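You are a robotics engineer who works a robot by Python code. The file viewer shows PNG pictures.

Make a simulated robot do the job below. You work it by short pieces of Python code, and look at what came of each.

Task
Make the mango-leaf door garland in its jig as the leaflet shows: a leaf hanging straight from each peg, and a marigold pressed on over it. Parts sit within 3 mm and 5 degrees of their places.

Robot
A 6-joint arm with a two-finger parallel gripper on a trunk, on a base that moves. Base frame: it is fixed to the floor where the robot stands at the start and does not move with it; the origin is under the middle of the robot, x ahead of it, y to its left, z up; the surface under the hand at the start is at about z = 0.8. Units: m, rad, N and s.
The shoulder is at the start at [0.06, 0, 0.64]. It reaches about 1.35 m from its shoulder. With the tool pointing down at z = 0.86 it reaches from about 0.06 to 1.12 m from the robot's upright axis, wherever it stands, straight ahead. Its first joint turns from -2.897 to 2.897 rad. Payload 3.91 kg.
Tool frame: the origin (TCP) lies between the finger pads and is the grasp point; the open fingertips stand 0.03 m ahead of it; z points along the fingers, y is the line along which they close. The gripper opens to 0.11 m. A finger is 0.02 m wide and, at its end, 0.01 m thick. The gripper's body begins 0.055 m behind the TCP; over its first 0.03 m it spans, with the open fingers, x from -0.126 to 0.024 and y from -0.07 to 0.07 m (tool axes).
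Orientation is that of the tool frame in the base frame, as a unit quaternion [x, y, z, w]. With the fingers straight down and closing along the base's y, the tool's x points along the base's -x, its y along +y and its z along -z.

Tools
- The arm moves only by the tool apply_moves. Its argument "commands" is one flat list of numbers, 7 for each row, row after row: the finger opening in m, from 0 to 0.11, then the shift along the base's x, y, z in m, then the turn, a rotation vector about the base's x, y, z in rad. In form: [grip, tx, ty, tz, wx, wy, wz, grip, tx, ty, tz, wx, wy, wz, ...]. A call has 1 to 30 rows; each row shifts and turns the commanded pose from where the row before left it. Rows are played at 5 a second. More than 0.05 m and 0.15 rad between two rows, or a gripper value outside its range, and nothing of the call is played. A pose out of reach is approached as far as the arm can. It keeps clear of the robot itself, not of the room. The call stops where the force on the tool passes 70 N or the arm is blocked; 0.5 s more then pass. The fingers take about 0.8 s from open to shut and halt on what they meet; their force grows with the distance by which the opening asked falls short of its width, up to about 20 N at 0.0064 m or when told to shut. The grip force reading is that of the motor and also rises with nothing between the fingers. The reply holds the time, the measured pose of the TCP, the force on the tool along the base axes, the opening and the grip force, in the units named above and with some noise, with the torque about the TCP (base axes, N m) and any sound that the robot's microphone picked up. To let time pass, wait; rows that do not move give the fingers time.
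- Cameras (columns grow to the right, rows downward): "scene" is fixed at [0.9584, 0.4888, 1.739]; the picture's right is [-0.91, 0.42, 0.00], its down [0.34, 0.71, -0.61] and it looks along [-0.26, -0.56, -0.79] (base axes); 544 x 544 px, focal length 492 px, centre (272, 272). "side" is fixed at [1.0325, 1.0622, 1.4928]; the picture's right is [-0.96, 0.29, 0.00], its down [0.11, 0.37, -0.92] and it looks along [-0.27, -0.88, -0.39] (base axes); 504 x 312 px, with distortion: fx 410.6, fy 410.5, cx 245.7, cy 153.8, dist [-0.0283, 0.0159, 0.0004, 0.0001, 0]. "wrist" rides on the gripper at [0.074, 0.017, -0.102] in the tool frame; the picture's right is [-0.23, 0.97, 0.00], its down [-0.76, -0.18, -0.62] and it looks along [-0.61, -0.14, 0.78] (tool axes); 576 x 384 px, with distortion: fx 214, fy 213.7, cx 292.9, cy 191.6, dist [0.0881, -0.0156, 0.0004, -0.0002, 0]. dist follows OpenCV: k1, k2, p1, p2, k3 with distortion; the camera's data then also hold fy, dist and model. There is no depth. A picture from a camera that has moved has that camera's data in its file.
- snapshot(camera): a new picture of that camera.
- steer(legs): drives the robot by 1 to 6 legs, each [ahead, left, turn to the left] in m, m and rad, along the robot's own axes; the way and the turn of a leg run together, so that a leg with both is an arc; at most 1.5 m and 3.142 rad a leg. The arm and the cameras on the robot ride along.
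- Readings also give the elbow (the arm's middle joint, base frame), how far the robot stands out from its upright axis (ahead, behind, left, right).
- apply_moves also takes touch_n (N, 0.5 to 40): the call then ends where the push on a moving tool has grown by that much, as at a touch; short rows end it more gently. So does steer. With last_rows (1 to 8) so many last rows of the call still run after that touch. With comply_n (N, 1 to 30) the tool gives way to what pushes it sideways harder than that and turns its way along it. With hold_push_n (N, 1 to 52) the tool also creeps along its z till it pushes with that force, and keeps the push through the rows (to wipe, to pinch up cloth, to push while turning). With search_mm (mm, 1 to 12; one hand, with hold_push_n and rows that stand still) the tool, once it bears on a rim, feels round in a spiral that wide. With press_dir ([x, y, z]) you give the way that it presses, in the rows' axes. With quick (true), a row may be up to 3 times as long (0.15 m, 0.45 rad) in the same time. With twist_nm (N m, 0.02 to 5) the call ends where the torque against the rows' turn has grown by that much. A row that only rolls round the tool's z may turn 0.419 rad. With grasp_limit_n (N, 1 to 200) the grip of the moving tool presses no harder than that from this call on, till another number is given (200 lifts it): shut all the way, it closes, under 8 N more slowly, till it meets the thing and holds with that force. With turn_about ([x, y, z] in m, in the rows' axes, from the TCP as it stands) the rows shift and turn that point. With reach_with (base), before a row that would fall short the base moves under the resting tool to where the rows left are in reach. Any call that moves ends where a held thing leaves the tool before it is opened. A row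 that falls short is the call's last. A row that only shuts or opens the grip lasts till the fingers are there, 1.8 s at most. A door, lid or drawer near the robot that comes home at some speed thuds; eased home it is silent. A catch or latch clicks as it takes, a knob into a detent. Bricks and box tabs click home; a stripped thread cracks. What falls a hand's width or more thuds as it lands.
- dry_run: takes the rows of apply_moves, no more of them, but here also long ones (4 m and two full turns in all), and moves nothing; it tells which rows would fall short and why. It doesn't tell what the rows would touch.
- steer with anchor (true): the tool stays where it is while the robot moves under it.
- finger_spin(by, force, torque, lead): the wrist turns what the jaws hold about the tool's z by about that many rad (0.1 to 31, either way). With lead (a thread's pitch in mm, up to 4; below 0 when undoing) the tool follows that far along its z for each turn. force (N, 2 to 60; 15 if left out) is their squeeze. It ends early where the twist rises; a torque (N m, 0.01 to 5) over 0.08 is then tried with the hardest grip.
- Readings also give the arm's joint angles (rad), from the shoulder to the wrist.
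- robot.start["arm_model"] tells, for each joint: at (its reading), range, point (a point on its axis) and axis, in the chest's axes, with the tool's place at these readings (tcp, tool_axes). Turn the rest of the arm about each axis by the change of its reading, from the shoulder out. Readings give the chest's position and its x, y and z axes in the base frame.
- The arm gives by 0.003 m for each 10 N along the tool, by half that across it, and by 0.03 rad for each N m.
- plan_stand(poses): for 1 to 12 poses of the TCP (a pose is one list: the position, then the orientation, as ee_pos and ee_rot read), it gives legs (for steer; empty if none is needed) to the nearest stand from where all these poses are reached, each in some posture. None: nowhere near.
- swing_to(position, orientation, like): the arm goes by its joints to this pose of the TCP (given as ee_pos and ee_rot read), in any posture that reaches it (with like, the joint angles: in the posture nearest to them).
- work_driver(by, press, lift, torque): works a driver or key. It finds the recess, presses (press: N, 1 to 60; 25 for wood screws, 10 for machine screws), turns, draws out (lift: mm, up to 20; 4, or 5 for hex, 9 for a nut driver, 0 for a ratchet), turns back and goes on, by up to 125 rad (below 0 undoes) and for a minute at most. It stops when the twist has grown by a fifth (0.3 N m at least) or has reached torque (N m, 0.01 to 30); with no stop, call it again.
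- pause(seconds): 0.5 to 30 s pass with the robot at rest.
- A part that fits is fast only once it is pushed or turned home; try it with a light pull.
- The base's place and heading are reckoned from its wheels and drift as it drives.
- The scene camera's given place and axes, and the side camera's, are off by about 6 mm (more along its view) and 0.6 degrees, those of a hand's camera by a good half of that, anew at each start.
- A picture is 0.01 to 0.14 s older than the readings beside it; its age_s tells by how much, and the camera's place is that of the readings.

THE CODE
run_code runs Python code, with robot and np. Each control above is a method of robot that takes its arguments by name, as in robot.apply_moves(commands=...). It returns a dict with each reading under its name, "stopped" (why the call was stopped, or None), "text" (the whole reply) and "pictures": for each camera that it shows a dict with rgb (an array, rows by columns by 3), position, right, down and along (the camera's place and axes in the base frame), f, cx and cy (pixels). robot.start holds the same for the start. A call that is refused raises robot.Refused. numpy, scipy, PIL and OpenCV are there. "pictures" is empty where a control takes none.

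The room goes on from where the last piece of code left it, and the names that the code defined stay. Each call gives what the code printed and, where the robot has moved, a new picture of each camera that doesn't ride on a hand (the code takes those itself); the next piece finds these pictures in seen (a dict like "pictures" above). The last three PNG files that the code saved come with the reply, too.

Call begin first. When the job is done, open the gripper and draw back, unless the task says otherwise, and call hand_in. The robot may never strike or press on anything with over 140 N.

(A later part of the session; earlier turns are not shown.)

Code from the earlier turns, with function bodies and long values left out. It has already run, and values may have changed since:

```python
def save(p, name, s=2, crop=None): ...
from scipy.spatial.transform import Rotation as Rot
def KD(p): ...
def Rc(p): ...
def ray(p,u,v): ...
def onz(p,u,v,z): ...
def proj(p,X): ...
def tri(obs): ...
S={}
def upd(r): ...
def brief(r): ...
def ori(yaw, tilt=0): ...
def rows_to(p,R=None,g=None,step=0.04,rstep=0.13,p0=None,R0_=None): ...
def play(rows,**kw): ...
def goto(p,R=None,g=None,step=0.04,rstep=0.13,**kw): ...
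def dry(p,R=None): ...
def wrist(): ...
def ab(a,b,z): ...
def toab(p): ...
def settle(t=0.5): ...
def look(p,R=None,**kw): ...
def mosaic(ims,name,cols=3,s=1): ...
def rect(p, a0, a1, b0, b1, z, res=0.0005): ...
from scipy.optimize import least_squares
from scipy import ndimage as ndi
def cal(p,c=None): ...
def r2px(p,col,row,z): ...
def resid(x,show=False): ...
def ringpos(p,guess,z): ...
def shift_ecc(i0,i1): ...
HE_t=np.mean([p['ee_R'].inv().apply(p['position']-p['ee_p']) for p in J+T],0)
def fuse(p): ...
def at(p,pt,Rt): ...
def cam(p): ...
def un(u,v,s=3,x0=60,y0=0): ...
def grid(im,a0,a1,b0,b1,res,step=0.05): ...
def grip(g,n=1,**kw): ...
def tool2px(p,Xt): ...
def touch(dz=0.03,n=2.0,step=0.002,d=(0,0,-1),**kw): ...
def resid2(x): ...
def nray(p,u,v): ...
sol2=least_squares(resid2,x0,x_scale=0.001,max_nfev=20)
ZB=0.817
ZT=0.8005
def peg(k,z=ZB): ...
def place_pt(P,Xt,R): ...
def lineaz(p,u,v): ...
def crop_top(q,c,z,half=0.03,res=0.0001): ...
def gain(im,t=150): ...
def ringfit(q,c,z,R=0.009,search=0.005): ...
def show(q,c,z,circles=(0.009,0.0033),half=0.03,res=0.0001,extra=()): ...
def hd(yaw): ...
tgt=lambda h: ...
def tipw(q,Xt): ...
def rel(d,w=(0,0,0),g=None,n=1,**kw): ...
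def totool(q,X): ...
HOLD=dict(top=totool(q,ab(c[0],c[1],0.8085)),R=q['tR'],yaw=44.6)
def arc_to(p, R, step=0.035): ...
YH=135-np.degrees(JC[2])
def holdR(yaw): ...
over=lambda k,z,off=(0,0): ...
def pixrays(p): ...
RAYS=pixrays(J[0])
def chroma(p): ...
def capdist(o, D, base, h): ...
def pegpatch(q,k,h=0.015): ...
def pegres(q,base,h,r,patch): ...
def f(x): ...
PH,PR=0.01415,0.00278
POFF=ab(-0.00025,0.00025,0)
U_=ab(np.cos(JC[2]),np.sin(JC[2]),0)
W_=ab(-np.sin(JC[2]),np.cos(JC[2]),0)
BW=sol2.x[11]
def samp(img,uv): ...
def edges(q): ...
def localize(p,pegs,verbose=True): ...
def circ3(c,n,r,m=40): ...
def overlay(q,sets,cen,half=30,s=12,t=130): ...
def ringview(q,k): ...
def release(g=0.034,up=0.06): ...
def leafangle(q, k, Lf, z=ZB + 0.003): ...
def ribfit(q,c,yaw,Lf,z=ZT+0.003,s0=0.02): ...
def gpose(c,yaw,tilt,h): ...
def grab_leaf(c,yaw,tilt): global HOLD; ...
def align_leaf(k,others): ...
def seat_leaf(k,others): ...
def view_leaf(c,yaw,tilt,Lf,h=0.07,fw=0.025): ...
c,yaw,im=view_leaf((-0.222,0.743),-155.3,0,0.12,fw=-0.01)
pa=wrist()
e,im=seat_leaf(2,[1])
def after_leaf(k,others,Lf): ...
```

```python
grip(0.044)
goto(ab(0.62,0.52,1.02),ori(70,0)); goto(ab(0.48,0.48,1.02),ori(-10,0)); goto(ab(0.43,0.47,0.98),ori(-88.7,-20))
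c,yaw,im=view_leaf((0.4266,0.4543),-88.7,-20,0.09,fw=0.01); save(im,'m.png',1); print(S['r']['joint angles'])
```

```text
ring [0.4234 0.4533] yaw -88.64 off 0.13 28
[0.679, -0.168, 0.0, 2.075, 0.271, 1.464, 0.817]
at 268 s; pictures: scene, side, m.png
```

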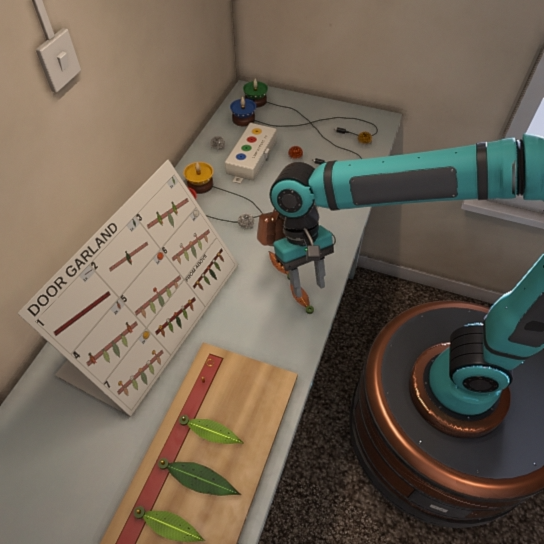

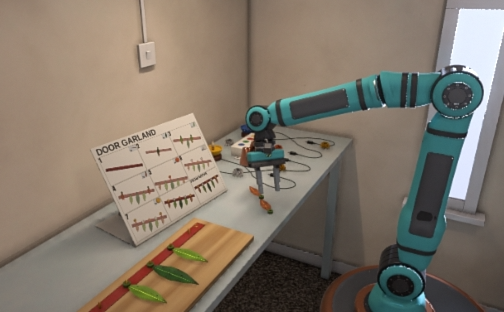

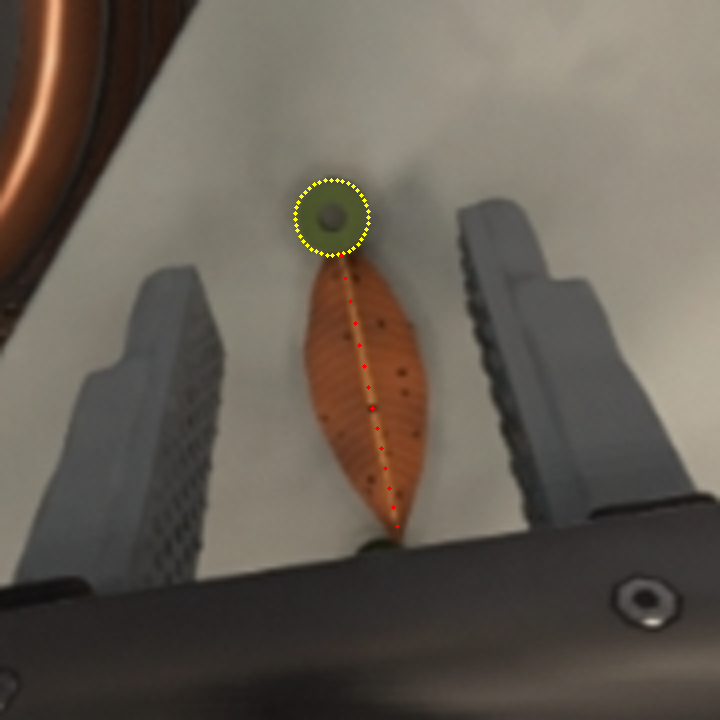

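```python
mosaic(grab_leaf(c,yaw,-20),'m.png',2)
rel([0,0,0.04],n=4); settle(); pa=wrist(); save(gain(pa['rgb']),'w.png',2,(0,0,576,250))
```

```text
ring [0.425  0.4533] corr [ 0.7  0.8 -4. ]
stopped in row 15: t [0.5, 0.9, 0.9]
corner z 0.8007880940968939 [-0.09, 0.21, 0.75]
pos [0.6221, -0.0258, 0.8342] rot [0.687, 0.705, 0.123, -0.125] F [-0.3, 0.1, 0.6] open 0.017 gf 11.5 stop None
top [-2.7218  0.1174 24.7566]
yaw held -89.34782641611879 0.06574585635341092 11
pos [0.6196, -0.0262, 0.8469] rot [0.687, 0.705, 0.123, -0.125] F [-1.5, -0.3, 0.2] open 0.017 gf 11.2 stop None
at 281 s; pictures: scene, side, m.png, w.png
```

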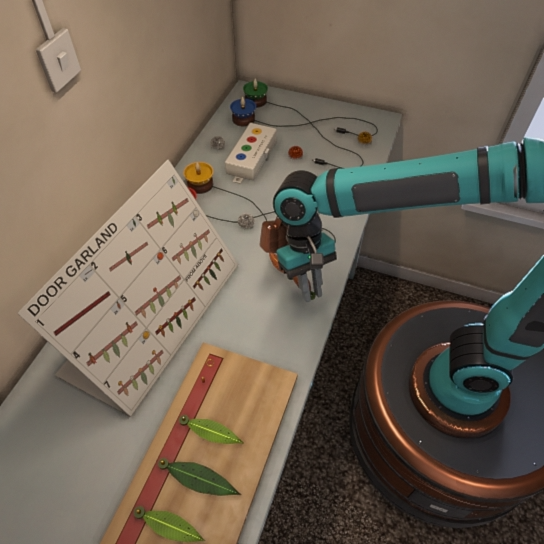

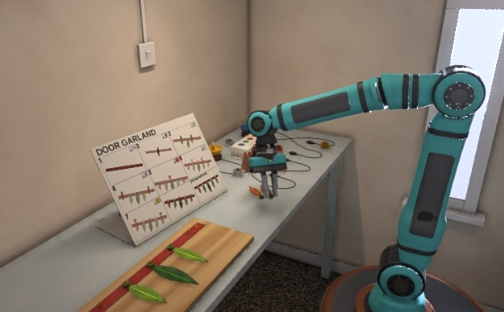

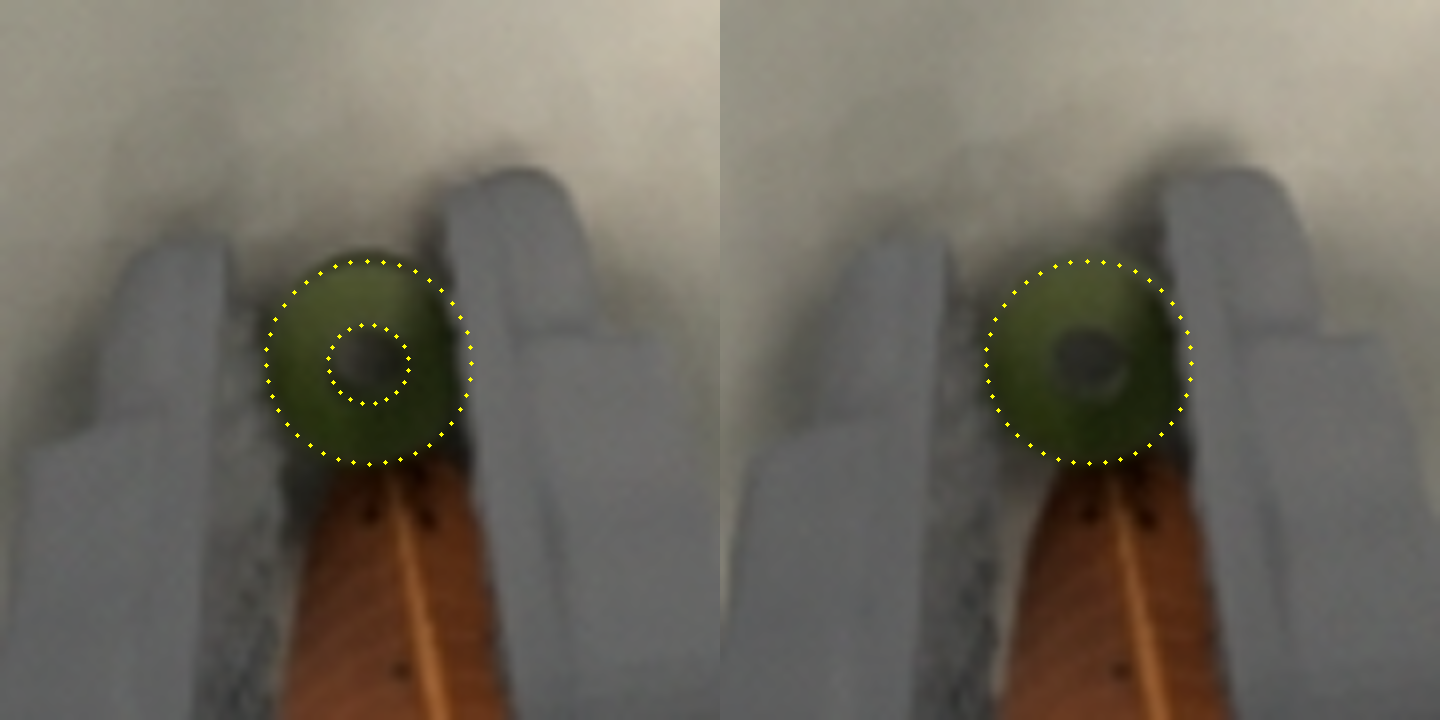

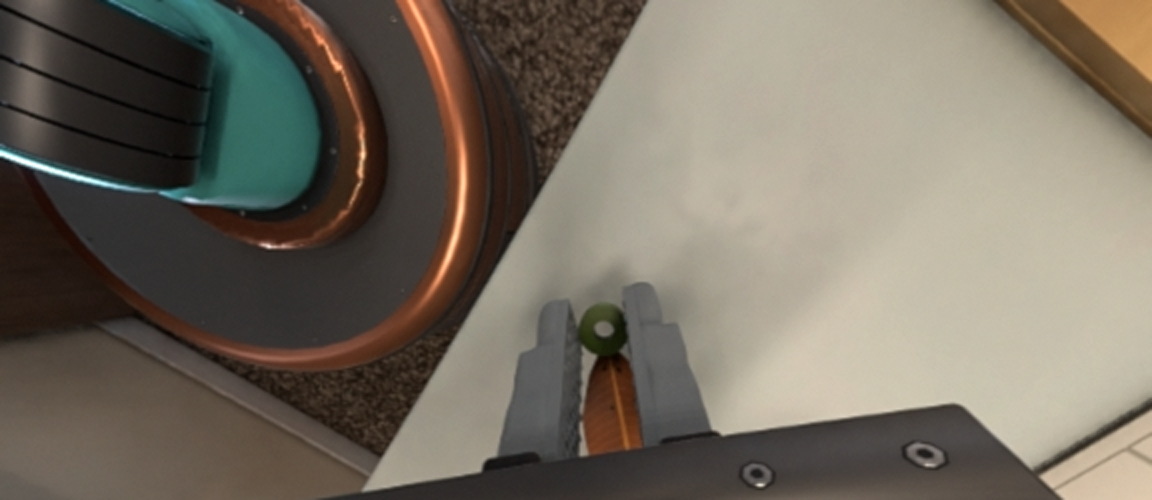

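```python
BL=sol2.x[10]
def ends(q):
    Rr=q['rgb'][...,0].astype(float); Gg=q['rgb'][...,1].astype(float); ch=chroma(q); out=[]
    for w in np.arange(-0.011,-0.002,0.002):
        for sg in(1,-1):
            ww=np.arange(-0.005,0.00501,0.0001)
            X=peg(3)+w*W_+np.outer(sg*(BL+ww),U_)
            if ((X[0]-q['position'])@q['along'])<0.03: continue
            uv=proj(q,X)
            if uv.min()<3 or uv[:,0].max()>572 or uv[:,1].max()>225: continue
            c_=samp(ch,uv); r_=samp(Rr,uv); g_=samp(Gg,uv)
            if not(c_[:12].max()<0.11 and (r_[:12]/(g_[:12]+1)).min()>1.45 and 0.15<c_[-12:].min() and c_[-12:].max()<0.36 and (r_[-12:]/(g_[-12:]+1)).min()>1.15): continue
            k=np.argmin(ndi.gaussian_filter1d(r_,2))
            if 22<k<78: out.append((sg,nray(q,*uv[k])))
    return out
def ringedpatch(q,k):
    base=peg(k)+POFF; u,v=proj(q,base+[0,0,PH])[0]
    if not(8<u<568 and 8<v<376) or np.linalg.norm((q['position']-base)[:2])>0.75*(q['position'][2]-ZB): return None
    u0,v0=int(u),int(v); sl=(slice(max(v0-25,0),v0+26),slice(max(u0-25,0),u0+26))
    D=RAYS[sl].reshape(-1,3); Dw=D@Rc(q).T; X=q['position']+Dw*((ZB+0.008-q['position'][2])/Dw[:,2])[:,None]
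    m=np.linalg.norm((X-base)[:,:2],axis=1)<0.0075
    im=q['rgb'].astype(float); y=((im[...,0]-im[...,1])/(im[...,0]+im[...,1]+20))[sl].ravel()*1.3
    return D[m],y[m],(sl,m)
def localize(p,pegs,verbose=True,ringed=()):
    f0=fuse(p); q=cal(f0); d=np.zeros(6)
    ringed=[k for k in pegs if k in RINGED]; bare=[k for k in pegs if k not in RINGED]
    for it in range(2):
        E=edges(q); sg=np.array([e[0] for e in E]); D=np.array([e[1] for e in E])
        E2=ends(q); sg2=np.array([e[0] for e in E2]); D2_=np.array([e[1] for e in E2])
        pts={k:pegpatch(q,k) for k in bare}; pts={k:v for k,v in pts.items() if v}
        pr={k:ringedpatch(q,k) for k in ringed}; pr={k:v for k,v in pr.items() if v}
        def mk(d): return cal(at(f0,f0['tp']+d[:3],Rot.from_rotvec(d[3:])*f0['tR']))
        def f(d):
            q=mk(d); out=[d/np.array([.0007]*3+[.0015]*3)]
            for EE,DD,s_,ax,hw in ((E,D,sg,W_,BW),(E2,D2_,sg2,U_,BL)):
                if len(EE):
                    Dw=DD@Rc(q).T; t=(ZB-q['position'][2])/Dw[:,2]; X=q['position']+Dw*t[:,None]
                    e=((X-peg(3))@ax-s_*hw)*214/t*abs(Dw[:,2])**.5/0.5; out.append(e/np.sqrt(1+(e/2)**2)**.5)
            for k,pt in pts.items(): out.append(0.35*pegres(q,peg(k)+POFF,PH,PR,pt))
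            for k,pt in pr.items(): out.append(0.35*pegres(q,peg(k,ZB+0.008)+POFF,PH-0.008,PR,pt))
            return np.concatenate(out)
        s_=least_squares(f,d,x_scale=0.001); d=s_.x; q=mk(d)
    if verbose: print('loc d',np.round(toab(d[:3])*1000,2),np.round(d[3:]*1000,1),'edges',len(E),len(E2),'pegs',list(pts),list(pr),'rms',round(np.std(s_.fun),2))
    return q
RINGED={2,3,4}
goto(ab(0.45,0.47,1.0),None,step=0.03)
goto(ab(0.55,0.49,1.02),holdR(0),step=0.035); goto(ab(0.70,0.52,1.02),holdR(80),step=0.035); goto(ab(0.93,0.57,1.0),holdR(YH),step=0.035)
mosaic(align_leaf(5,[4]),'m.png',2)
```

```text
loc d [-0.61  0.54  0.96] [-0.3 -0.4 -0.4] edges 45 5 pegs [] [4] rms 0.3
ring bottom - peg top (a,b,z mm) [-0.53  0.82 33.26] lean [ 0.05 -0.09]
loc d [-0.48  0.62  0.84] [-0.2 -0.6 -0.5] edges 37 5 pegs [] [4] rms 0.34
ring bottom - peg top (a,b,z mm) [ 0.29 -0.48  4.59] lean [ 0.06 -0.07]
loc d [-0.45  0.98  1.4 ] [-0.1 -0.7  0.2] edges 36 5 pegs [] [4] rms 0.33
ring bottom - peg top (a,b,z mm) [0.14 0.1  1.94] lean [ 0.03 -0.13]
at 297 s; pictures: scene, side, m.png
```

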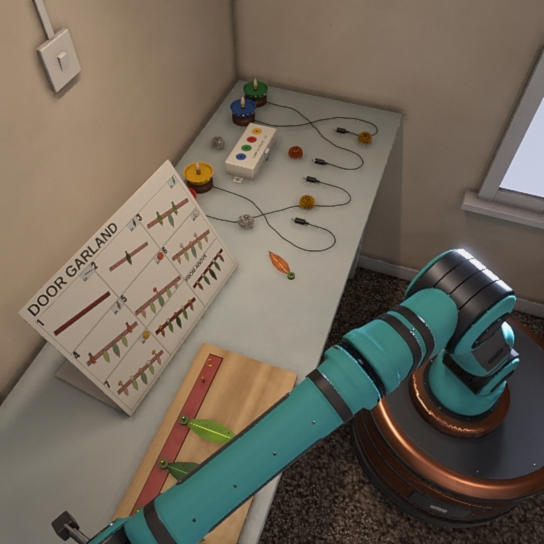

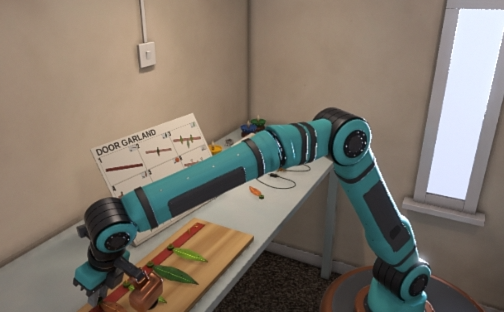

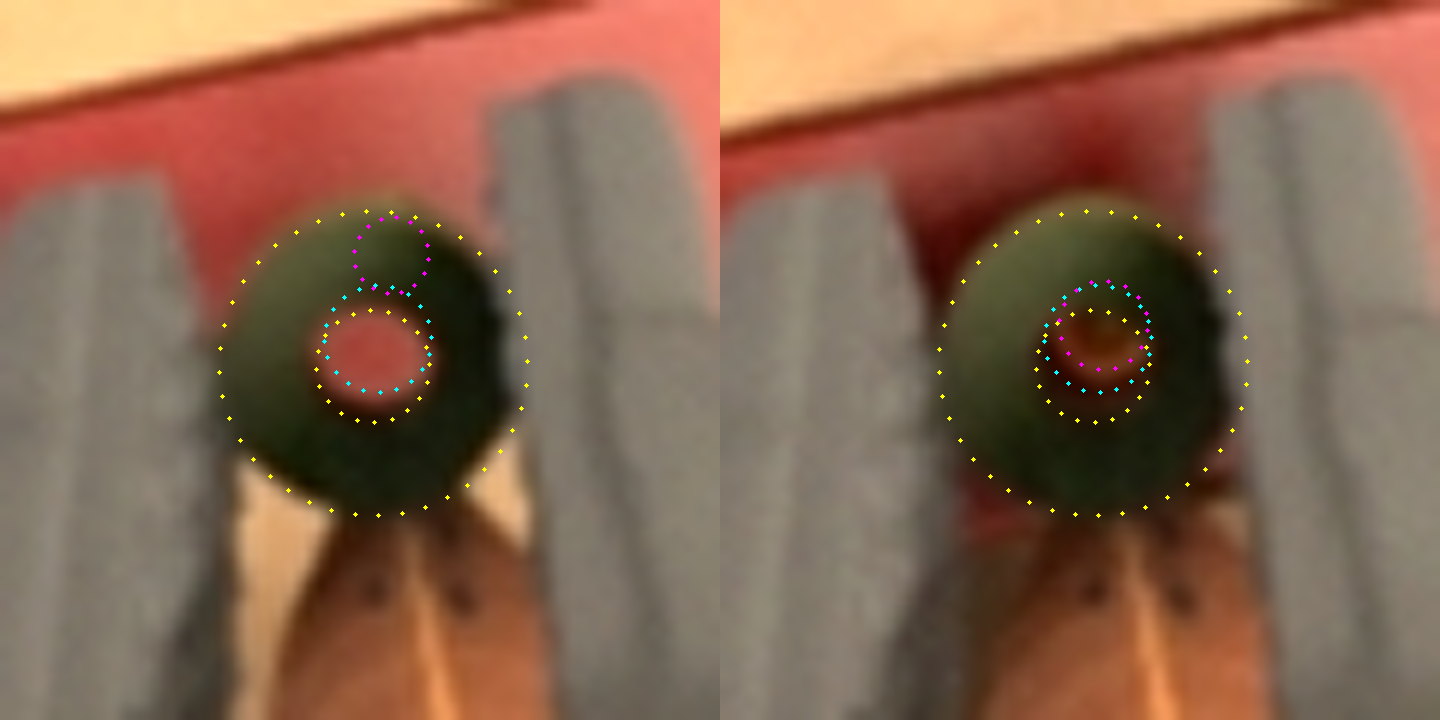

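```python
e,im=seat_leaf(5,[4]); save(im,'m.png',1)
if e[2]<-0.0158:
    RINGED.add(5); after_leaf(5,[4,5],0.075)
```

```text
stopped in row 21: t [-0.3, -0.1, 1.6]
[0.72, -0.32, 1.58]
loc d [-1.2   0.15  0.34] [-0.1 -0.5 -0.5] edges 34 5 pegs [] [4] rms 0.3
ring bottom - peg top (a,b,z mm) [ -0.35   0.1  -16.38] lean [ 0.02 -0.17]
yaw err 0.0 -0.4000000000001775 11
loc d [ 0.01  0.61 -0.03] [-0.3 -0.5  0.5] edges 59 0 pegs [] [4, 5] rms 0.26
yaw err -0.4957927087832843 0.5764782045746973 28
at 306 s; pictures: scene, side, m.png, w.png
```

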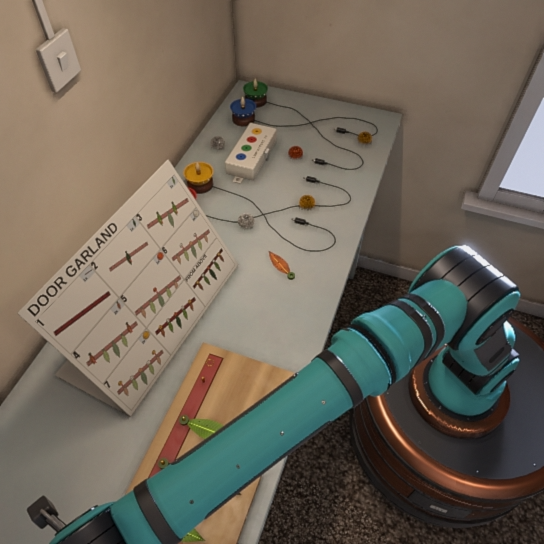

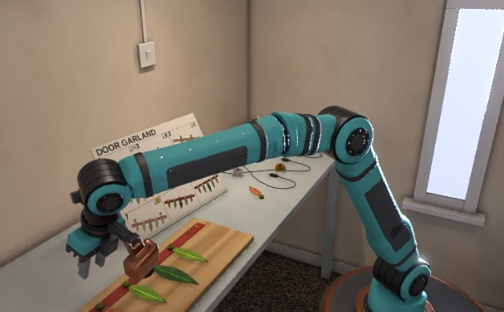

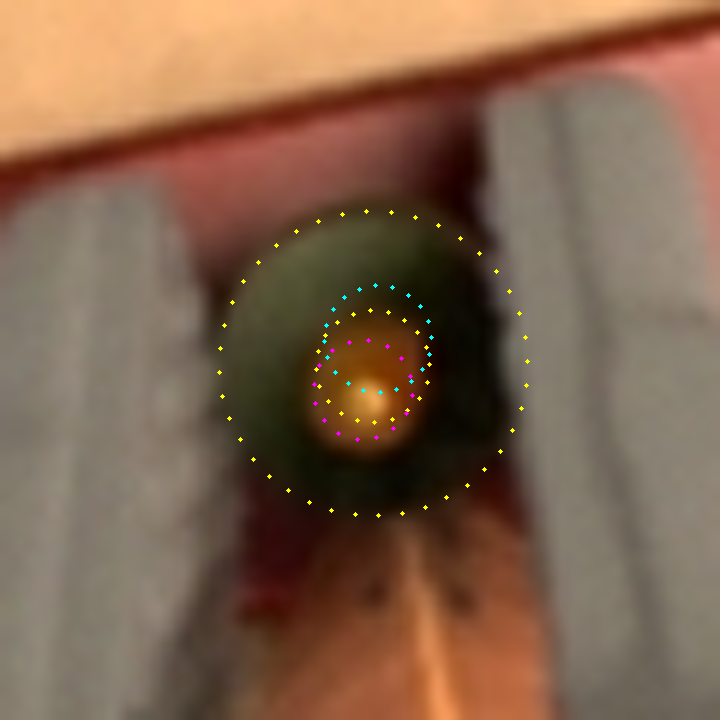

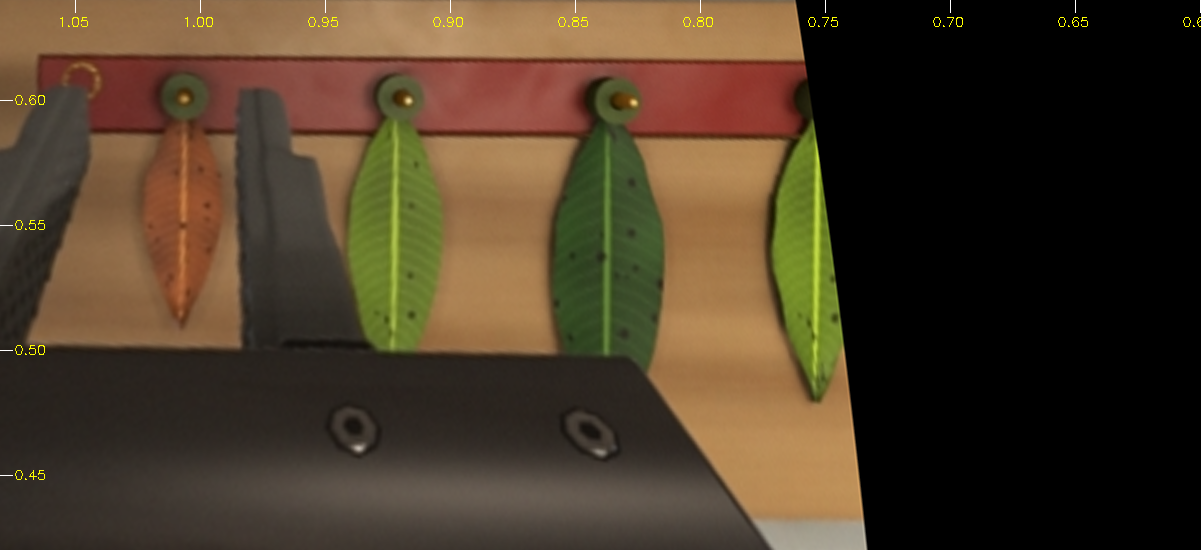

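```python
grip(0.044)
goto(ab(0.85,0.55,1.02),ori(120,-10)); goto(ab(0.62,0.52,1.02),ori(70,0)); goto(ab(0.46,0.48,1.02),ori(-10,0)); goto(ab(0.36,0.51,0.98),ori(-82,-20))
c,yaw,im=view_leaf((0.351,0.520),-82,-20,0.09,fw=0.005); save(im,'m.png',1); print(S['r']['joint angles'])
```

```text
ring [0.3484 0.5218] yaw -80.45 off 0.22 28
[0.805, -0.063, 0.0, 1.97, 0.201, 1.515, 0.59]
at 318 s; pictures: scene, side, m.png
```

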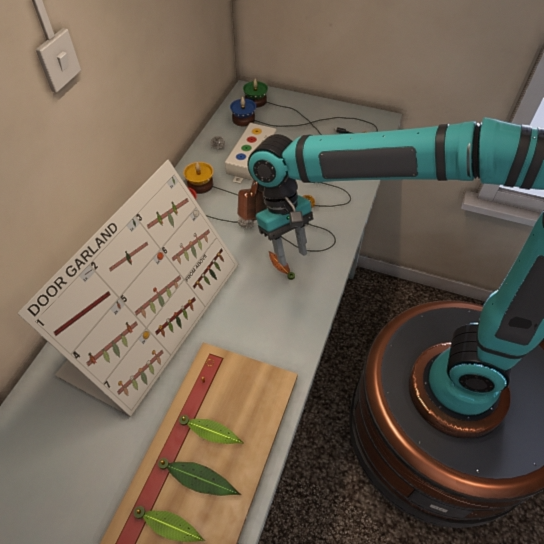

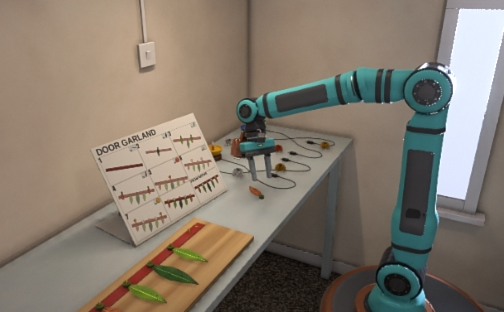

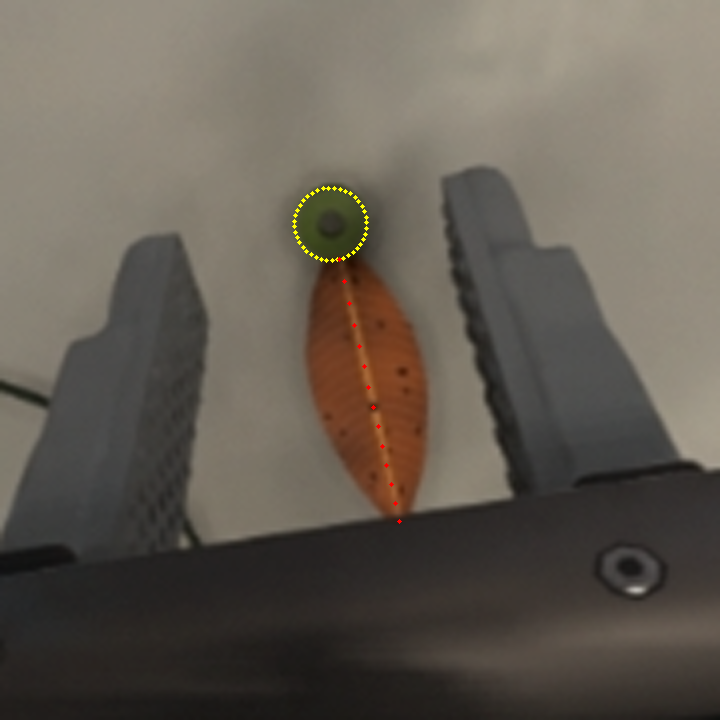

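```python
mosaic(grab_leaf(c,yaw,-20),'w.png',2)
assert 0.015<S['r']['opening']<0.019
rel([0,0,0.04],n=4)
goto(ab(0.38,0.49,1.0),None,step=0.03)
goto(ab(0.50,0.48,1.02),holdR(0),step=0.035); goto(ab(0.58,0.50,1.02),holdR(80),step=0.035); goto(ab(0.66,0.56,0.98),holdR(YH),step=0.035)
mosaic(align_leaf(1,[2]),'m.png',2)
```

```text
ring [0.3482 0.522 ] corr [ 0.4  1.3 -4. ]
stopped in row 15: t [0.0, 0.3, 0.3]
corner z 0.8005244032914842 [0.04, -0.01, 0.86]
pos [0.6169, -0.128, 0.8328] rot [0.637, 0.75, 0.112, -0.136] F [0.2, 0.2, 0.8] open 0.0173 gf 11.9 stop None
top [-2.7999 -0.1772 24.7332]
yaw held -80.45494156810848 -1.804112415015881e-13 11
pos [0.6175, -0.1286, 0.8484] rot [0.637, 0.75, 0.112, -0.136] F [-1.0, 0.1, 0.1] open 0.0173 gf 12.0 stop None
loc d [ 0.01 -0.92 -1.25] [-0.3  0.3 -1.7] edges 66 5 pegs [] [2] rms 0.32
ring bottom - peg top (a,b,z mm) [ 2.72 -1.48 30.29] lean [-0.31 -0.11]
loc d [ 0.81 -0.82 -1.16] [-0.2  0.  -1.4] edges 55 5 pegs [] [2] rms 0.33
ring bottom - peg top (a,b,z mm) [-0.44 -0.66  3.93] lean [-0.34 -0.15]
loc d [ 1.17 -1.49 -1.06] [-0.   0.  -0.8] edges 51 5 pegs [] [2] rms 0.35
ring bottom - peg top (a,b,z mm) [0.12 0.73 2.24] lean [-0.36 -0.13]
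loc d [ 0.18 -1.19 -1.38] [-0.4  0.2 -1.3] edges 52 5 pegs [] [2] rms 0.33
ring bottom - peg top (a,b,z mm) [-0.09 -0.33  2.  ] lean [-0.31 -0.16]
at 346 s; pictures: scene, side, w.png, m.png
```

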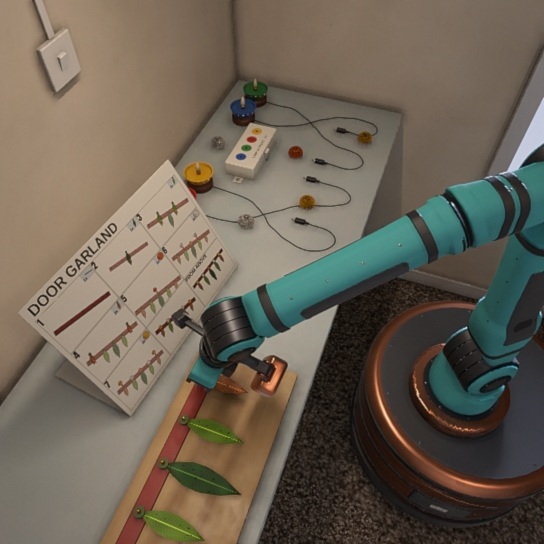

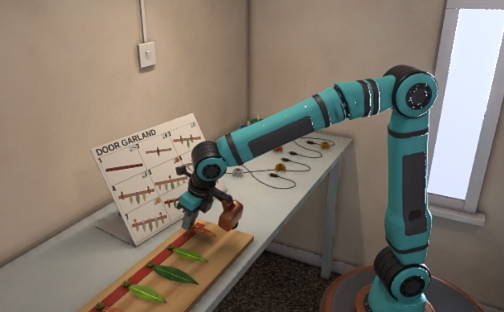

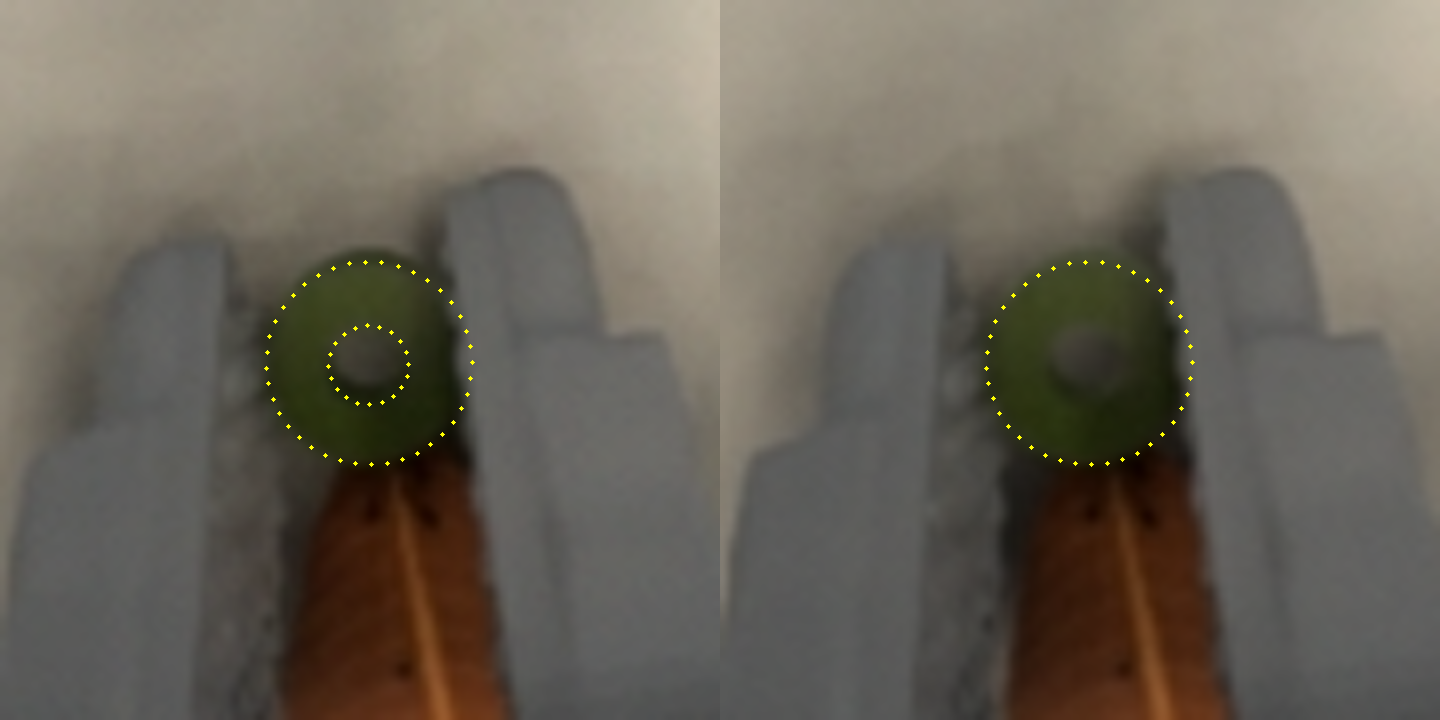

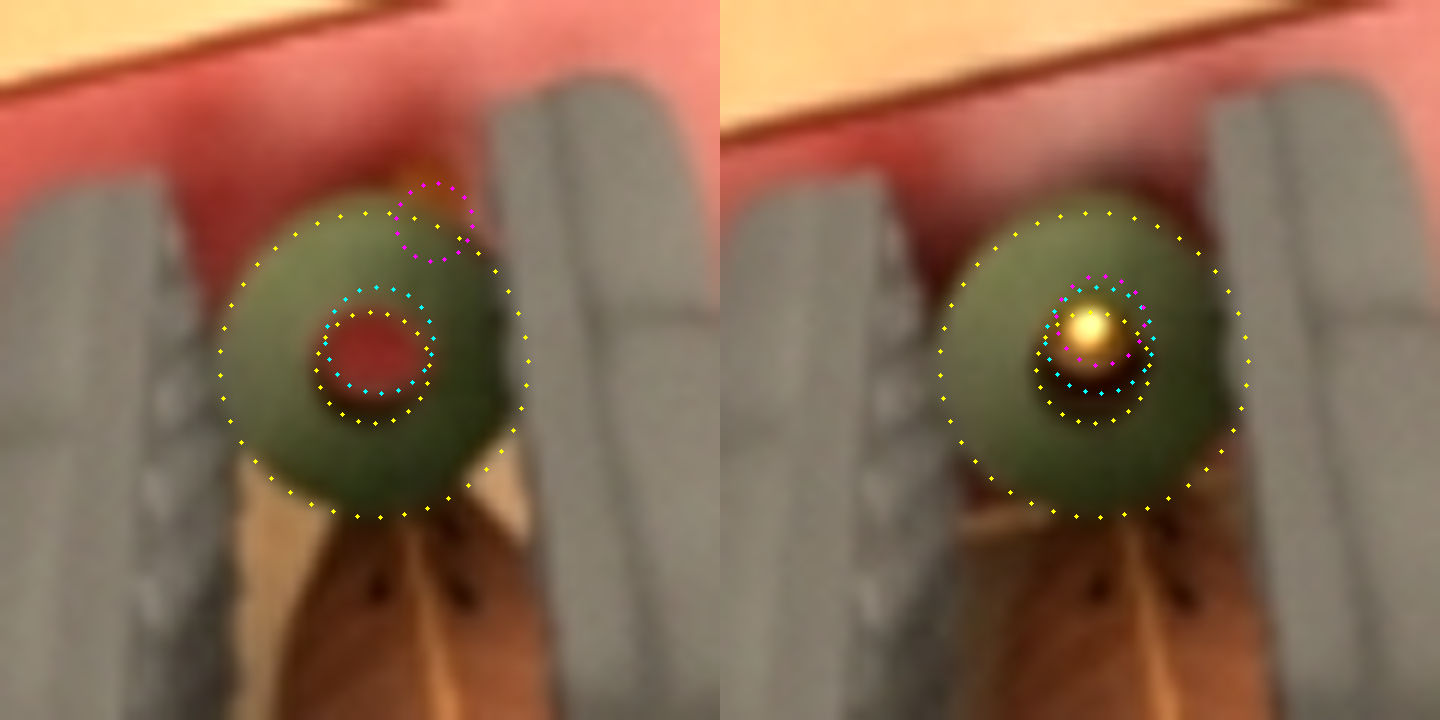

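```python
e,im=seat_leaf(1,[2]); save(im,'m.png',1)
if e[2]<-0.0158:
    RINGED.add(1); after_leaf(1,[1,2],0.075)
LF={1:0.09,2:0.12,3:0.15,4:0.12,5:0.09}
def check_all(name='w.png',pegs=(2,3,4)):
    grip(0.11); Rv=ori(135,-10)
    goto(ab(0.75,0.55,1.0),Rv); p=look(place_pt(ab(0.8366,0.53,0.97),[0,0,0.03],Rv),Rv); q=localize(p,list(pegs))
    for k in range(1,6):
        y,o,n=ribfit(q,toab(peg(k))[:2],YH,LF[k]-0.015,z=ZB+0.002,s0=0.03); print(k,'yaw err',round(y-YH,2),'offset mm',round(o*1000,2),n)
    bx=(0.60,1.08,0.42,0.64); save(grid(rect(q,*bx,ZB+0.003,0.0004),*bx,0.0004),name,1); return q
q=check_all('w2.png')
```

```text
stopped in row 22: t [0.1, -0.2, 1.5]
[0.24, -0.11, 0.96]
loc d [ 0.76 -0.33 -0.62] [-0.2  0.1 -0.5] edges 45 5 pegs [] [2] rms 0.31
ring bottom - peg top (a,b,z mm) [  0.1   -0.29 -17.35] lean [-0.29 -0.17]
yaw err -0.7122036693791927 -0.13425414364658786 11
loc d [ 1.01 -0.35 -0.14] [ 0.5 -0.4 -1.1] edges 77 5 pegs [] [1, 2] rms 0.26
yaw err -0.3406066720998808 -0.18221368547436892 28
loc d [0.35 0.12 1.3 ] [ 0.4 -1.  -0.4] edges 71 5 pegs [] [2, 3, 4] rms 0.29
1 yaw err -0.99 offset mm 1.02 23
2 yaw err -0.61 offset mm 0.11 38
3 yaw err -0.12 offset mm 0.51 53
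4 yaw err -0.35 offset mm 0.47 38
5 yaw err -0.8 offset mm 0.78 23
at 360 s; pictures: scene, side, m.png, w.png, w2.png
```

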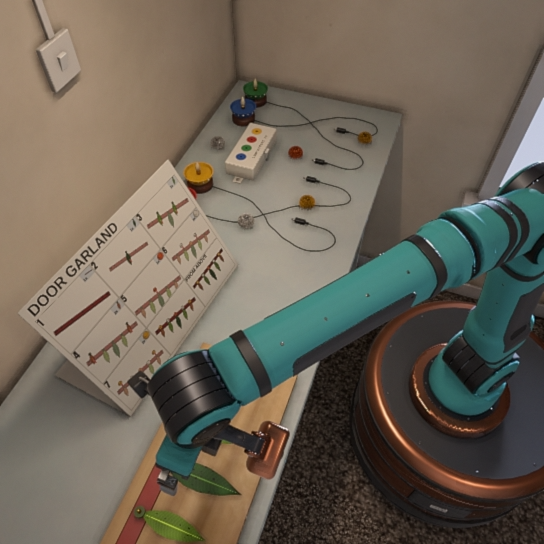

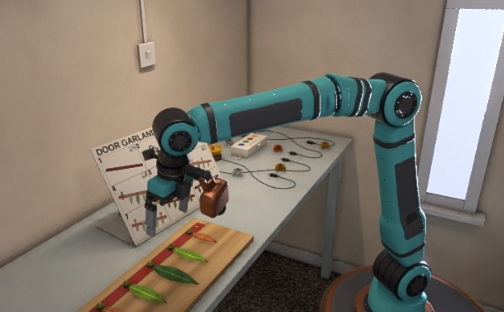

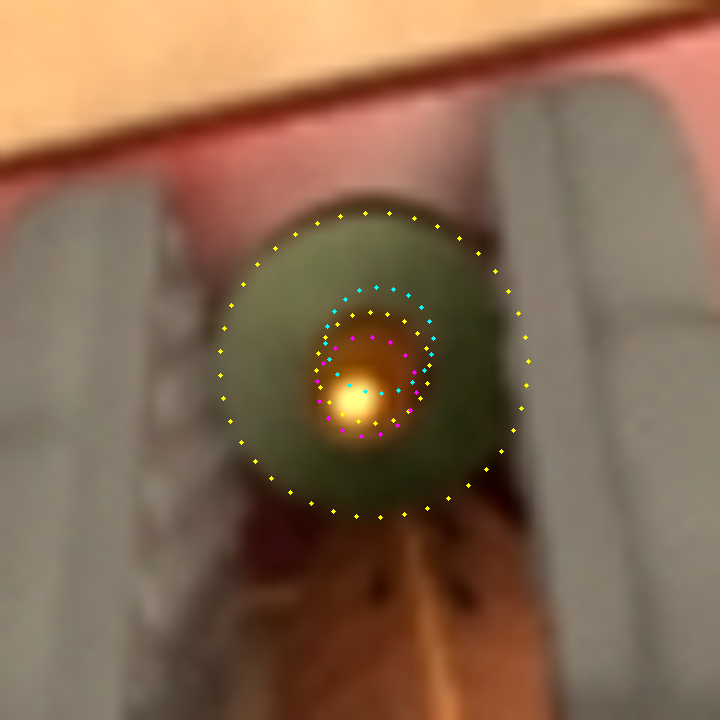

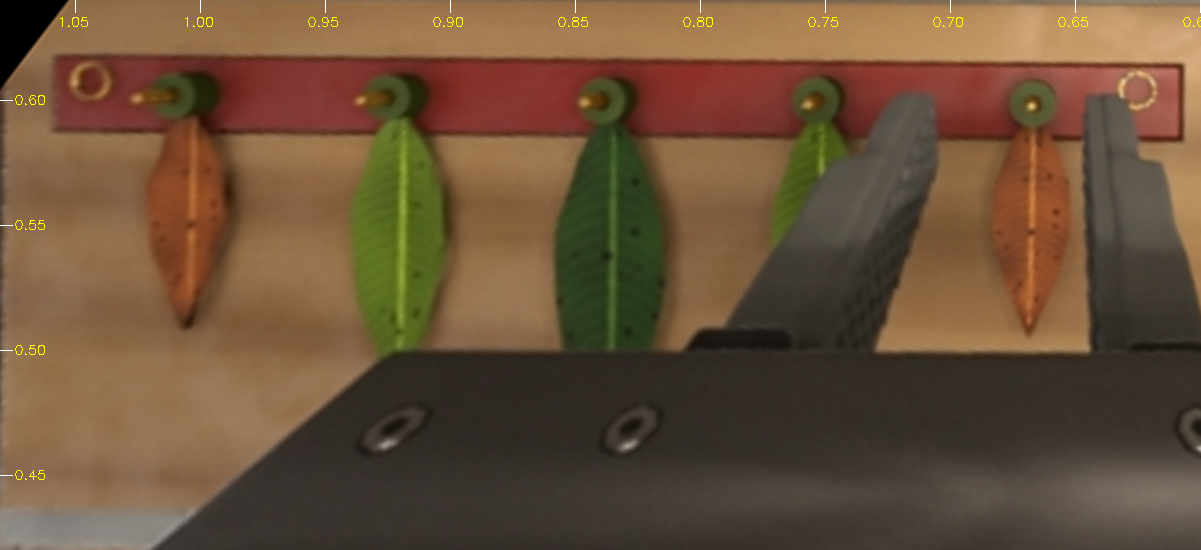

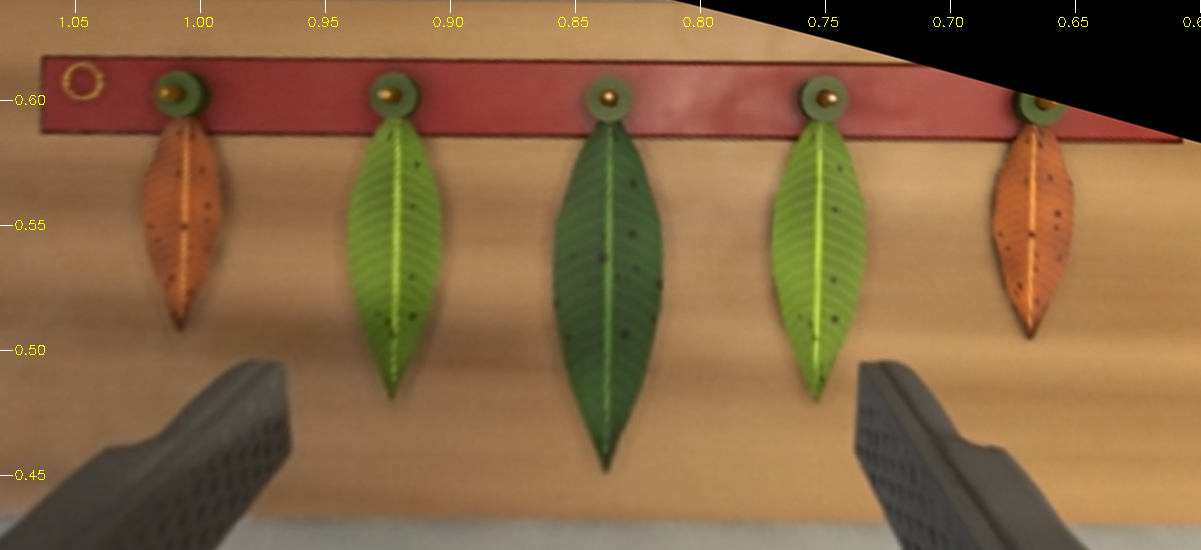

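```python
goto(ab(0.60,0.52,1.02),ori(90,0)); goto(ab(0.25,0.54,1.02),ori(45,0)); goto(ab(-0.02,0.62,0.98),ori(45,0))
M=[]
mc=np.array([-0.076,0.652])
def camat(P,R): return np.array(P)-R.apply(HE_t)
Rv=ori(45,-20); M.append(look(camat(ab(mc[0],mc[1]-0.0,0.8+0.20),Rv),Rv))
Rv=ori(45,0); M.append(look(place_pt(ab(mc[0],mc[1],0.845),[0,0,0.03],Rv),Rv))
Rv=ori(-20,35); P=ab(mc[0],mc[1],0.83)-0.06*hd(-20); print(toab(place_pt(P,[0,0,0.03],Rv)))
goto(ab(-0.09,0.58,0.94),ori(-20,10))
M.append(look(place_pt(P+[0,0,0.01],[0,0,0.03],Rv),Rv))
mosaic([overlay(cam(p),[],ab(mc[0],mc[1],0.812),45,6) for p in M],'m.png',3)
```

```text
[-0.1086  0.582   0.8546]
at 375 s; pictures: scene, side, m.png
```

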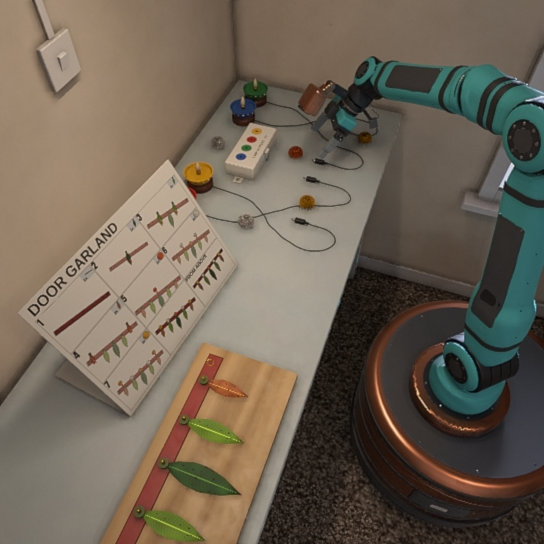

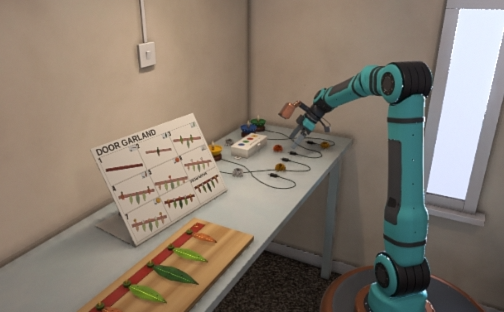

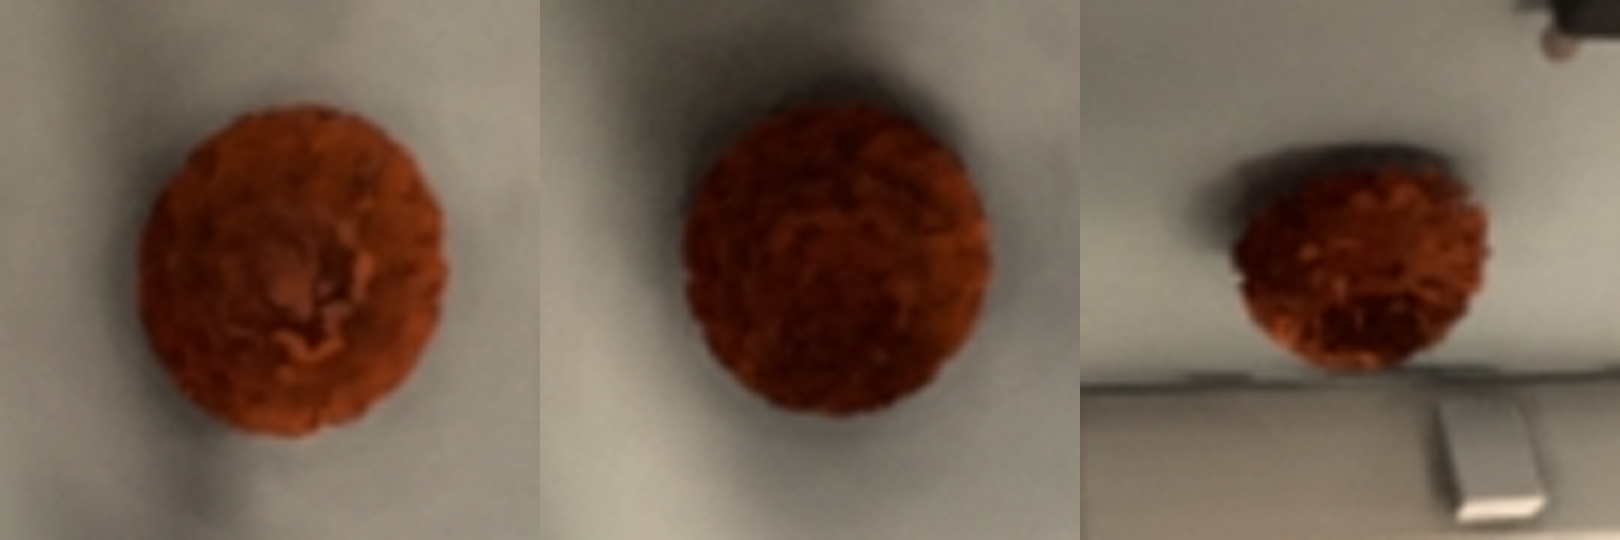

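```python
def satimg(p):
    im=p['rgb'].astype(float); return (im[...,0]-im[...,2])/(im[...,0]+im[...,2]+25)
def outline(q,C,R=0.021,mode='sat',span=0.3,skip=None):
    u0,v0=proj(q,C)[0]; d=C-q['position']; rng=np.linalg.norm(d)
    X=circ3(C,d,R,72); uv=proj(q,X); s=satimg(q); pts=[]
    for (u,v) in uv:
        t=np.arange(1-span,1+span*0.8,0.005); P=np.stack([u0+(u-u0)*t,v0+(v-v0)*t],1)
        if P.min()<1 or P[:,0].max()>574: continue
        y=ndi.gaussian_filter1d(samp(s,P),3); g=-np.gradient(y); k=np.argmax(g)
        if 3<k<len(t)-4: pts.append(P[k])
    return np.array(pts)
def sphres(q,pts,C,R,Rz):
    D=np.array([nray(q,*p) for p in pts])@Rc(q).T; sc_=np.array([1,1,R/Rz])
    D=D*sc_; D/=np.linalg.norm(D,axis=1,keepdims=True); v=(C-q['position'])*sc_
    return np.linalg.norm(np.cross(D,v),axis=1)-R
MQ=[cam(p) for p in M]; OL=[outline(q,ab(mc[0],mc[1],0.812),span=0.35) for q in MQ]
s_=least_squares(lambda x:np.concatenate([sphres(q,o,ab(*x[:3]),x[3],x[4]) for q,o in zip(MQ,OL)])*1000,[mc[0],mc[1],0.812,0.021,0.014],loss='soft_l1',f_scale=0.4,x_scale=0.001)
print(s_.x,np.std(s_.fun))
for q,o in zip(MQ,OL):
    t=least_squares(lambda x:sphres(q,o,ab(x[0],x[1],s_.x[2]),x[2],s_.x[4]*x[2]/s_.x[3])*1000,[mc[0],mc[1],0.021],loss='soft_l1',f_scale=0.4,x_scale=0.001); print(t.x,np.std(t.fun))
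def pts3(q,o,C): return np.array([q['position']+ray(q,*p)[1]*np.linalg.norm(C-q['position']) for p in o])
C=ab(*s_.x[:3])
mosaic([overlay(q,[(pts3(q,o,C),(255,255,0)),(circ3(ab(s_.x[0],s_.x[1],ZT),[0,0,1],0.018),(0,255,255)),(np.array([ab(s_.x[0],s_.x[1],ZT+h) for h in np.arange(0,0.031,0.005)]),(0,255,0))],C,45,6,t=220) for q,o in zip(MQ,OL)],'m.png',3)
```

```text
[-0.0757  0.6499  0.8115  0.0207  0.0147] 0.7783771964293646
[-0.0754  0.6501  0.0208] 0.20301789627483569
[-0.0766  0.6494  0.021 ] 0.3422743072987663
[-0.0754  0.6502  0.0205] 0.9603510845998874
at 375 s; pictures: m.png
```

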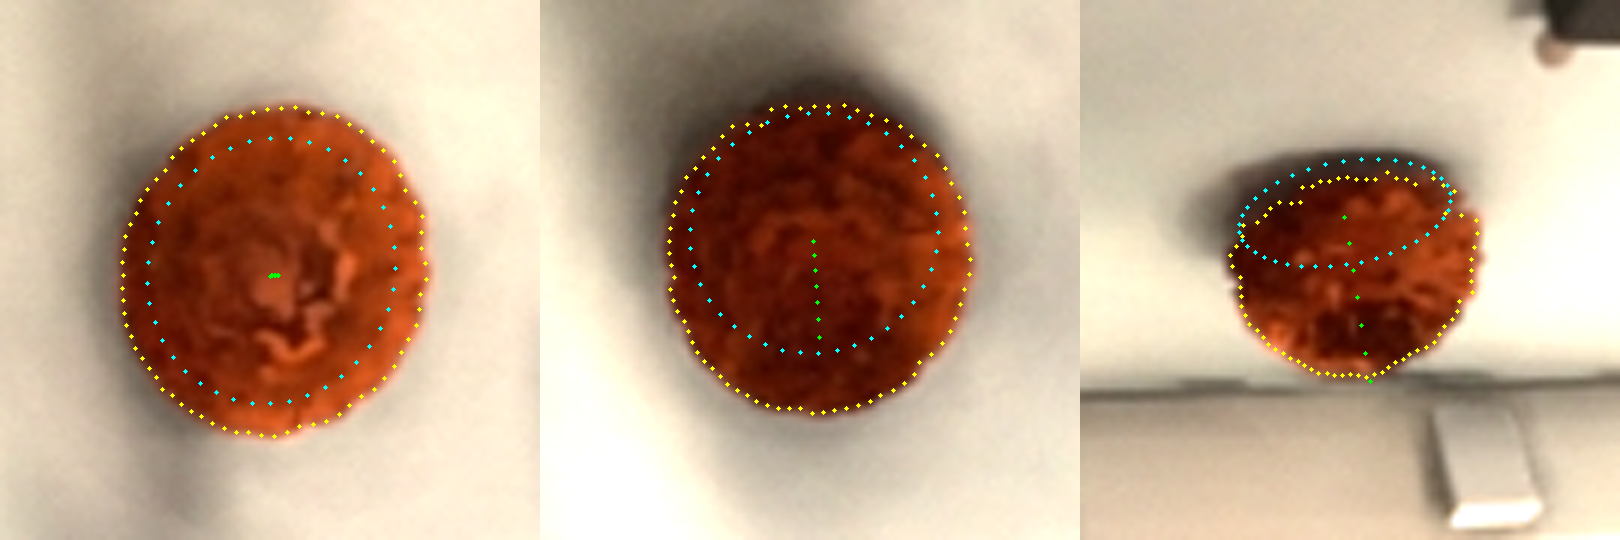

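```python
mc=np.array([-0.0755,0.6501]); TIP=np.array([0,0,0.03])
goto(ab(-0.09,0.60,0.93),ori(-30,10)); grip(0.07)
M2=[]
for yw in (-45,-135,-222):
    Rv=ori(yw,0)
    goto(place_pt(ab(mc[0],mc[1],0.85),TIP,Rv),Rv)
    for dz,dx in ((0.836,0),(0.840,0.004),(0.836,0.008)):
        M2.append(look(place_pt(ab(mc[0],mc[1],dz)+dx*hd(yw),TIP,Rv),Rv))
    rel([0,0,0.015])
Q2=[cam(p) for p in M2]; O2=[outline(q,ab(mc[0],mc[1],0.8115),span=0.25) for q in Q2]
s2=least_squares(lambda x:np.concatenate([sphres(q,o,ab(*x[:3]),x[3],x[4]) for q,o in zip(Q2,O2)])*1000,[mc[0],mc[1],0.812,0.021,0.015],loss='soft_l1',f_scale=0.4,x_scale=0.001)
print(s2.x,np.std(s2.fun))
for q,o in zip(Q2,O2):
    t=least_squares(lambda x:sphres(q,o,ab(x[0],x[1],s2.x[2]),x[2],s2.x[4]*x[2]/s2.x[3])*1000,[mc[0],mc[1],0.021],loss='soft_l1',f_scale=0.4,x_scale=0.001); print(t.x*1000,np.std(t.fun))
C=ab(*s2.x[:3])
mosaic([overlay(q,[(pts3(q,o,C),(255,255,0))],C,45,6,t=160) for q,o in list(zip(Q2,O2))[::3]],'m.png',3)
```

```text
[-0.0752  0.6498  0.8081  0.0211  0.0193] 0.46496466101510936
[-76.1315 649.9761  21.0082] 0.17819409934996414
[-74.8186 649.9435  21.0662] 0.18553391190741916
[-75.4279 650.1488  21.0631] 0.19643176945104296
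[-75.0879 649.4267  21.1409] 0.22285378556075225
[-75.3986 649.5783  21.2048] 0.2274787467453981
[-74.5641 649.1347  21.2866] 0.2199023277521227
[-74.8109 650.1387  21.0735] 0.3076856585819953
[-75.2284 650.459   21.0023] 0.23215423795558193
[-75.0591 649.7099  21.0514] 0.23024133447245285
at 398 s; pictures: scene, side, m.png
```

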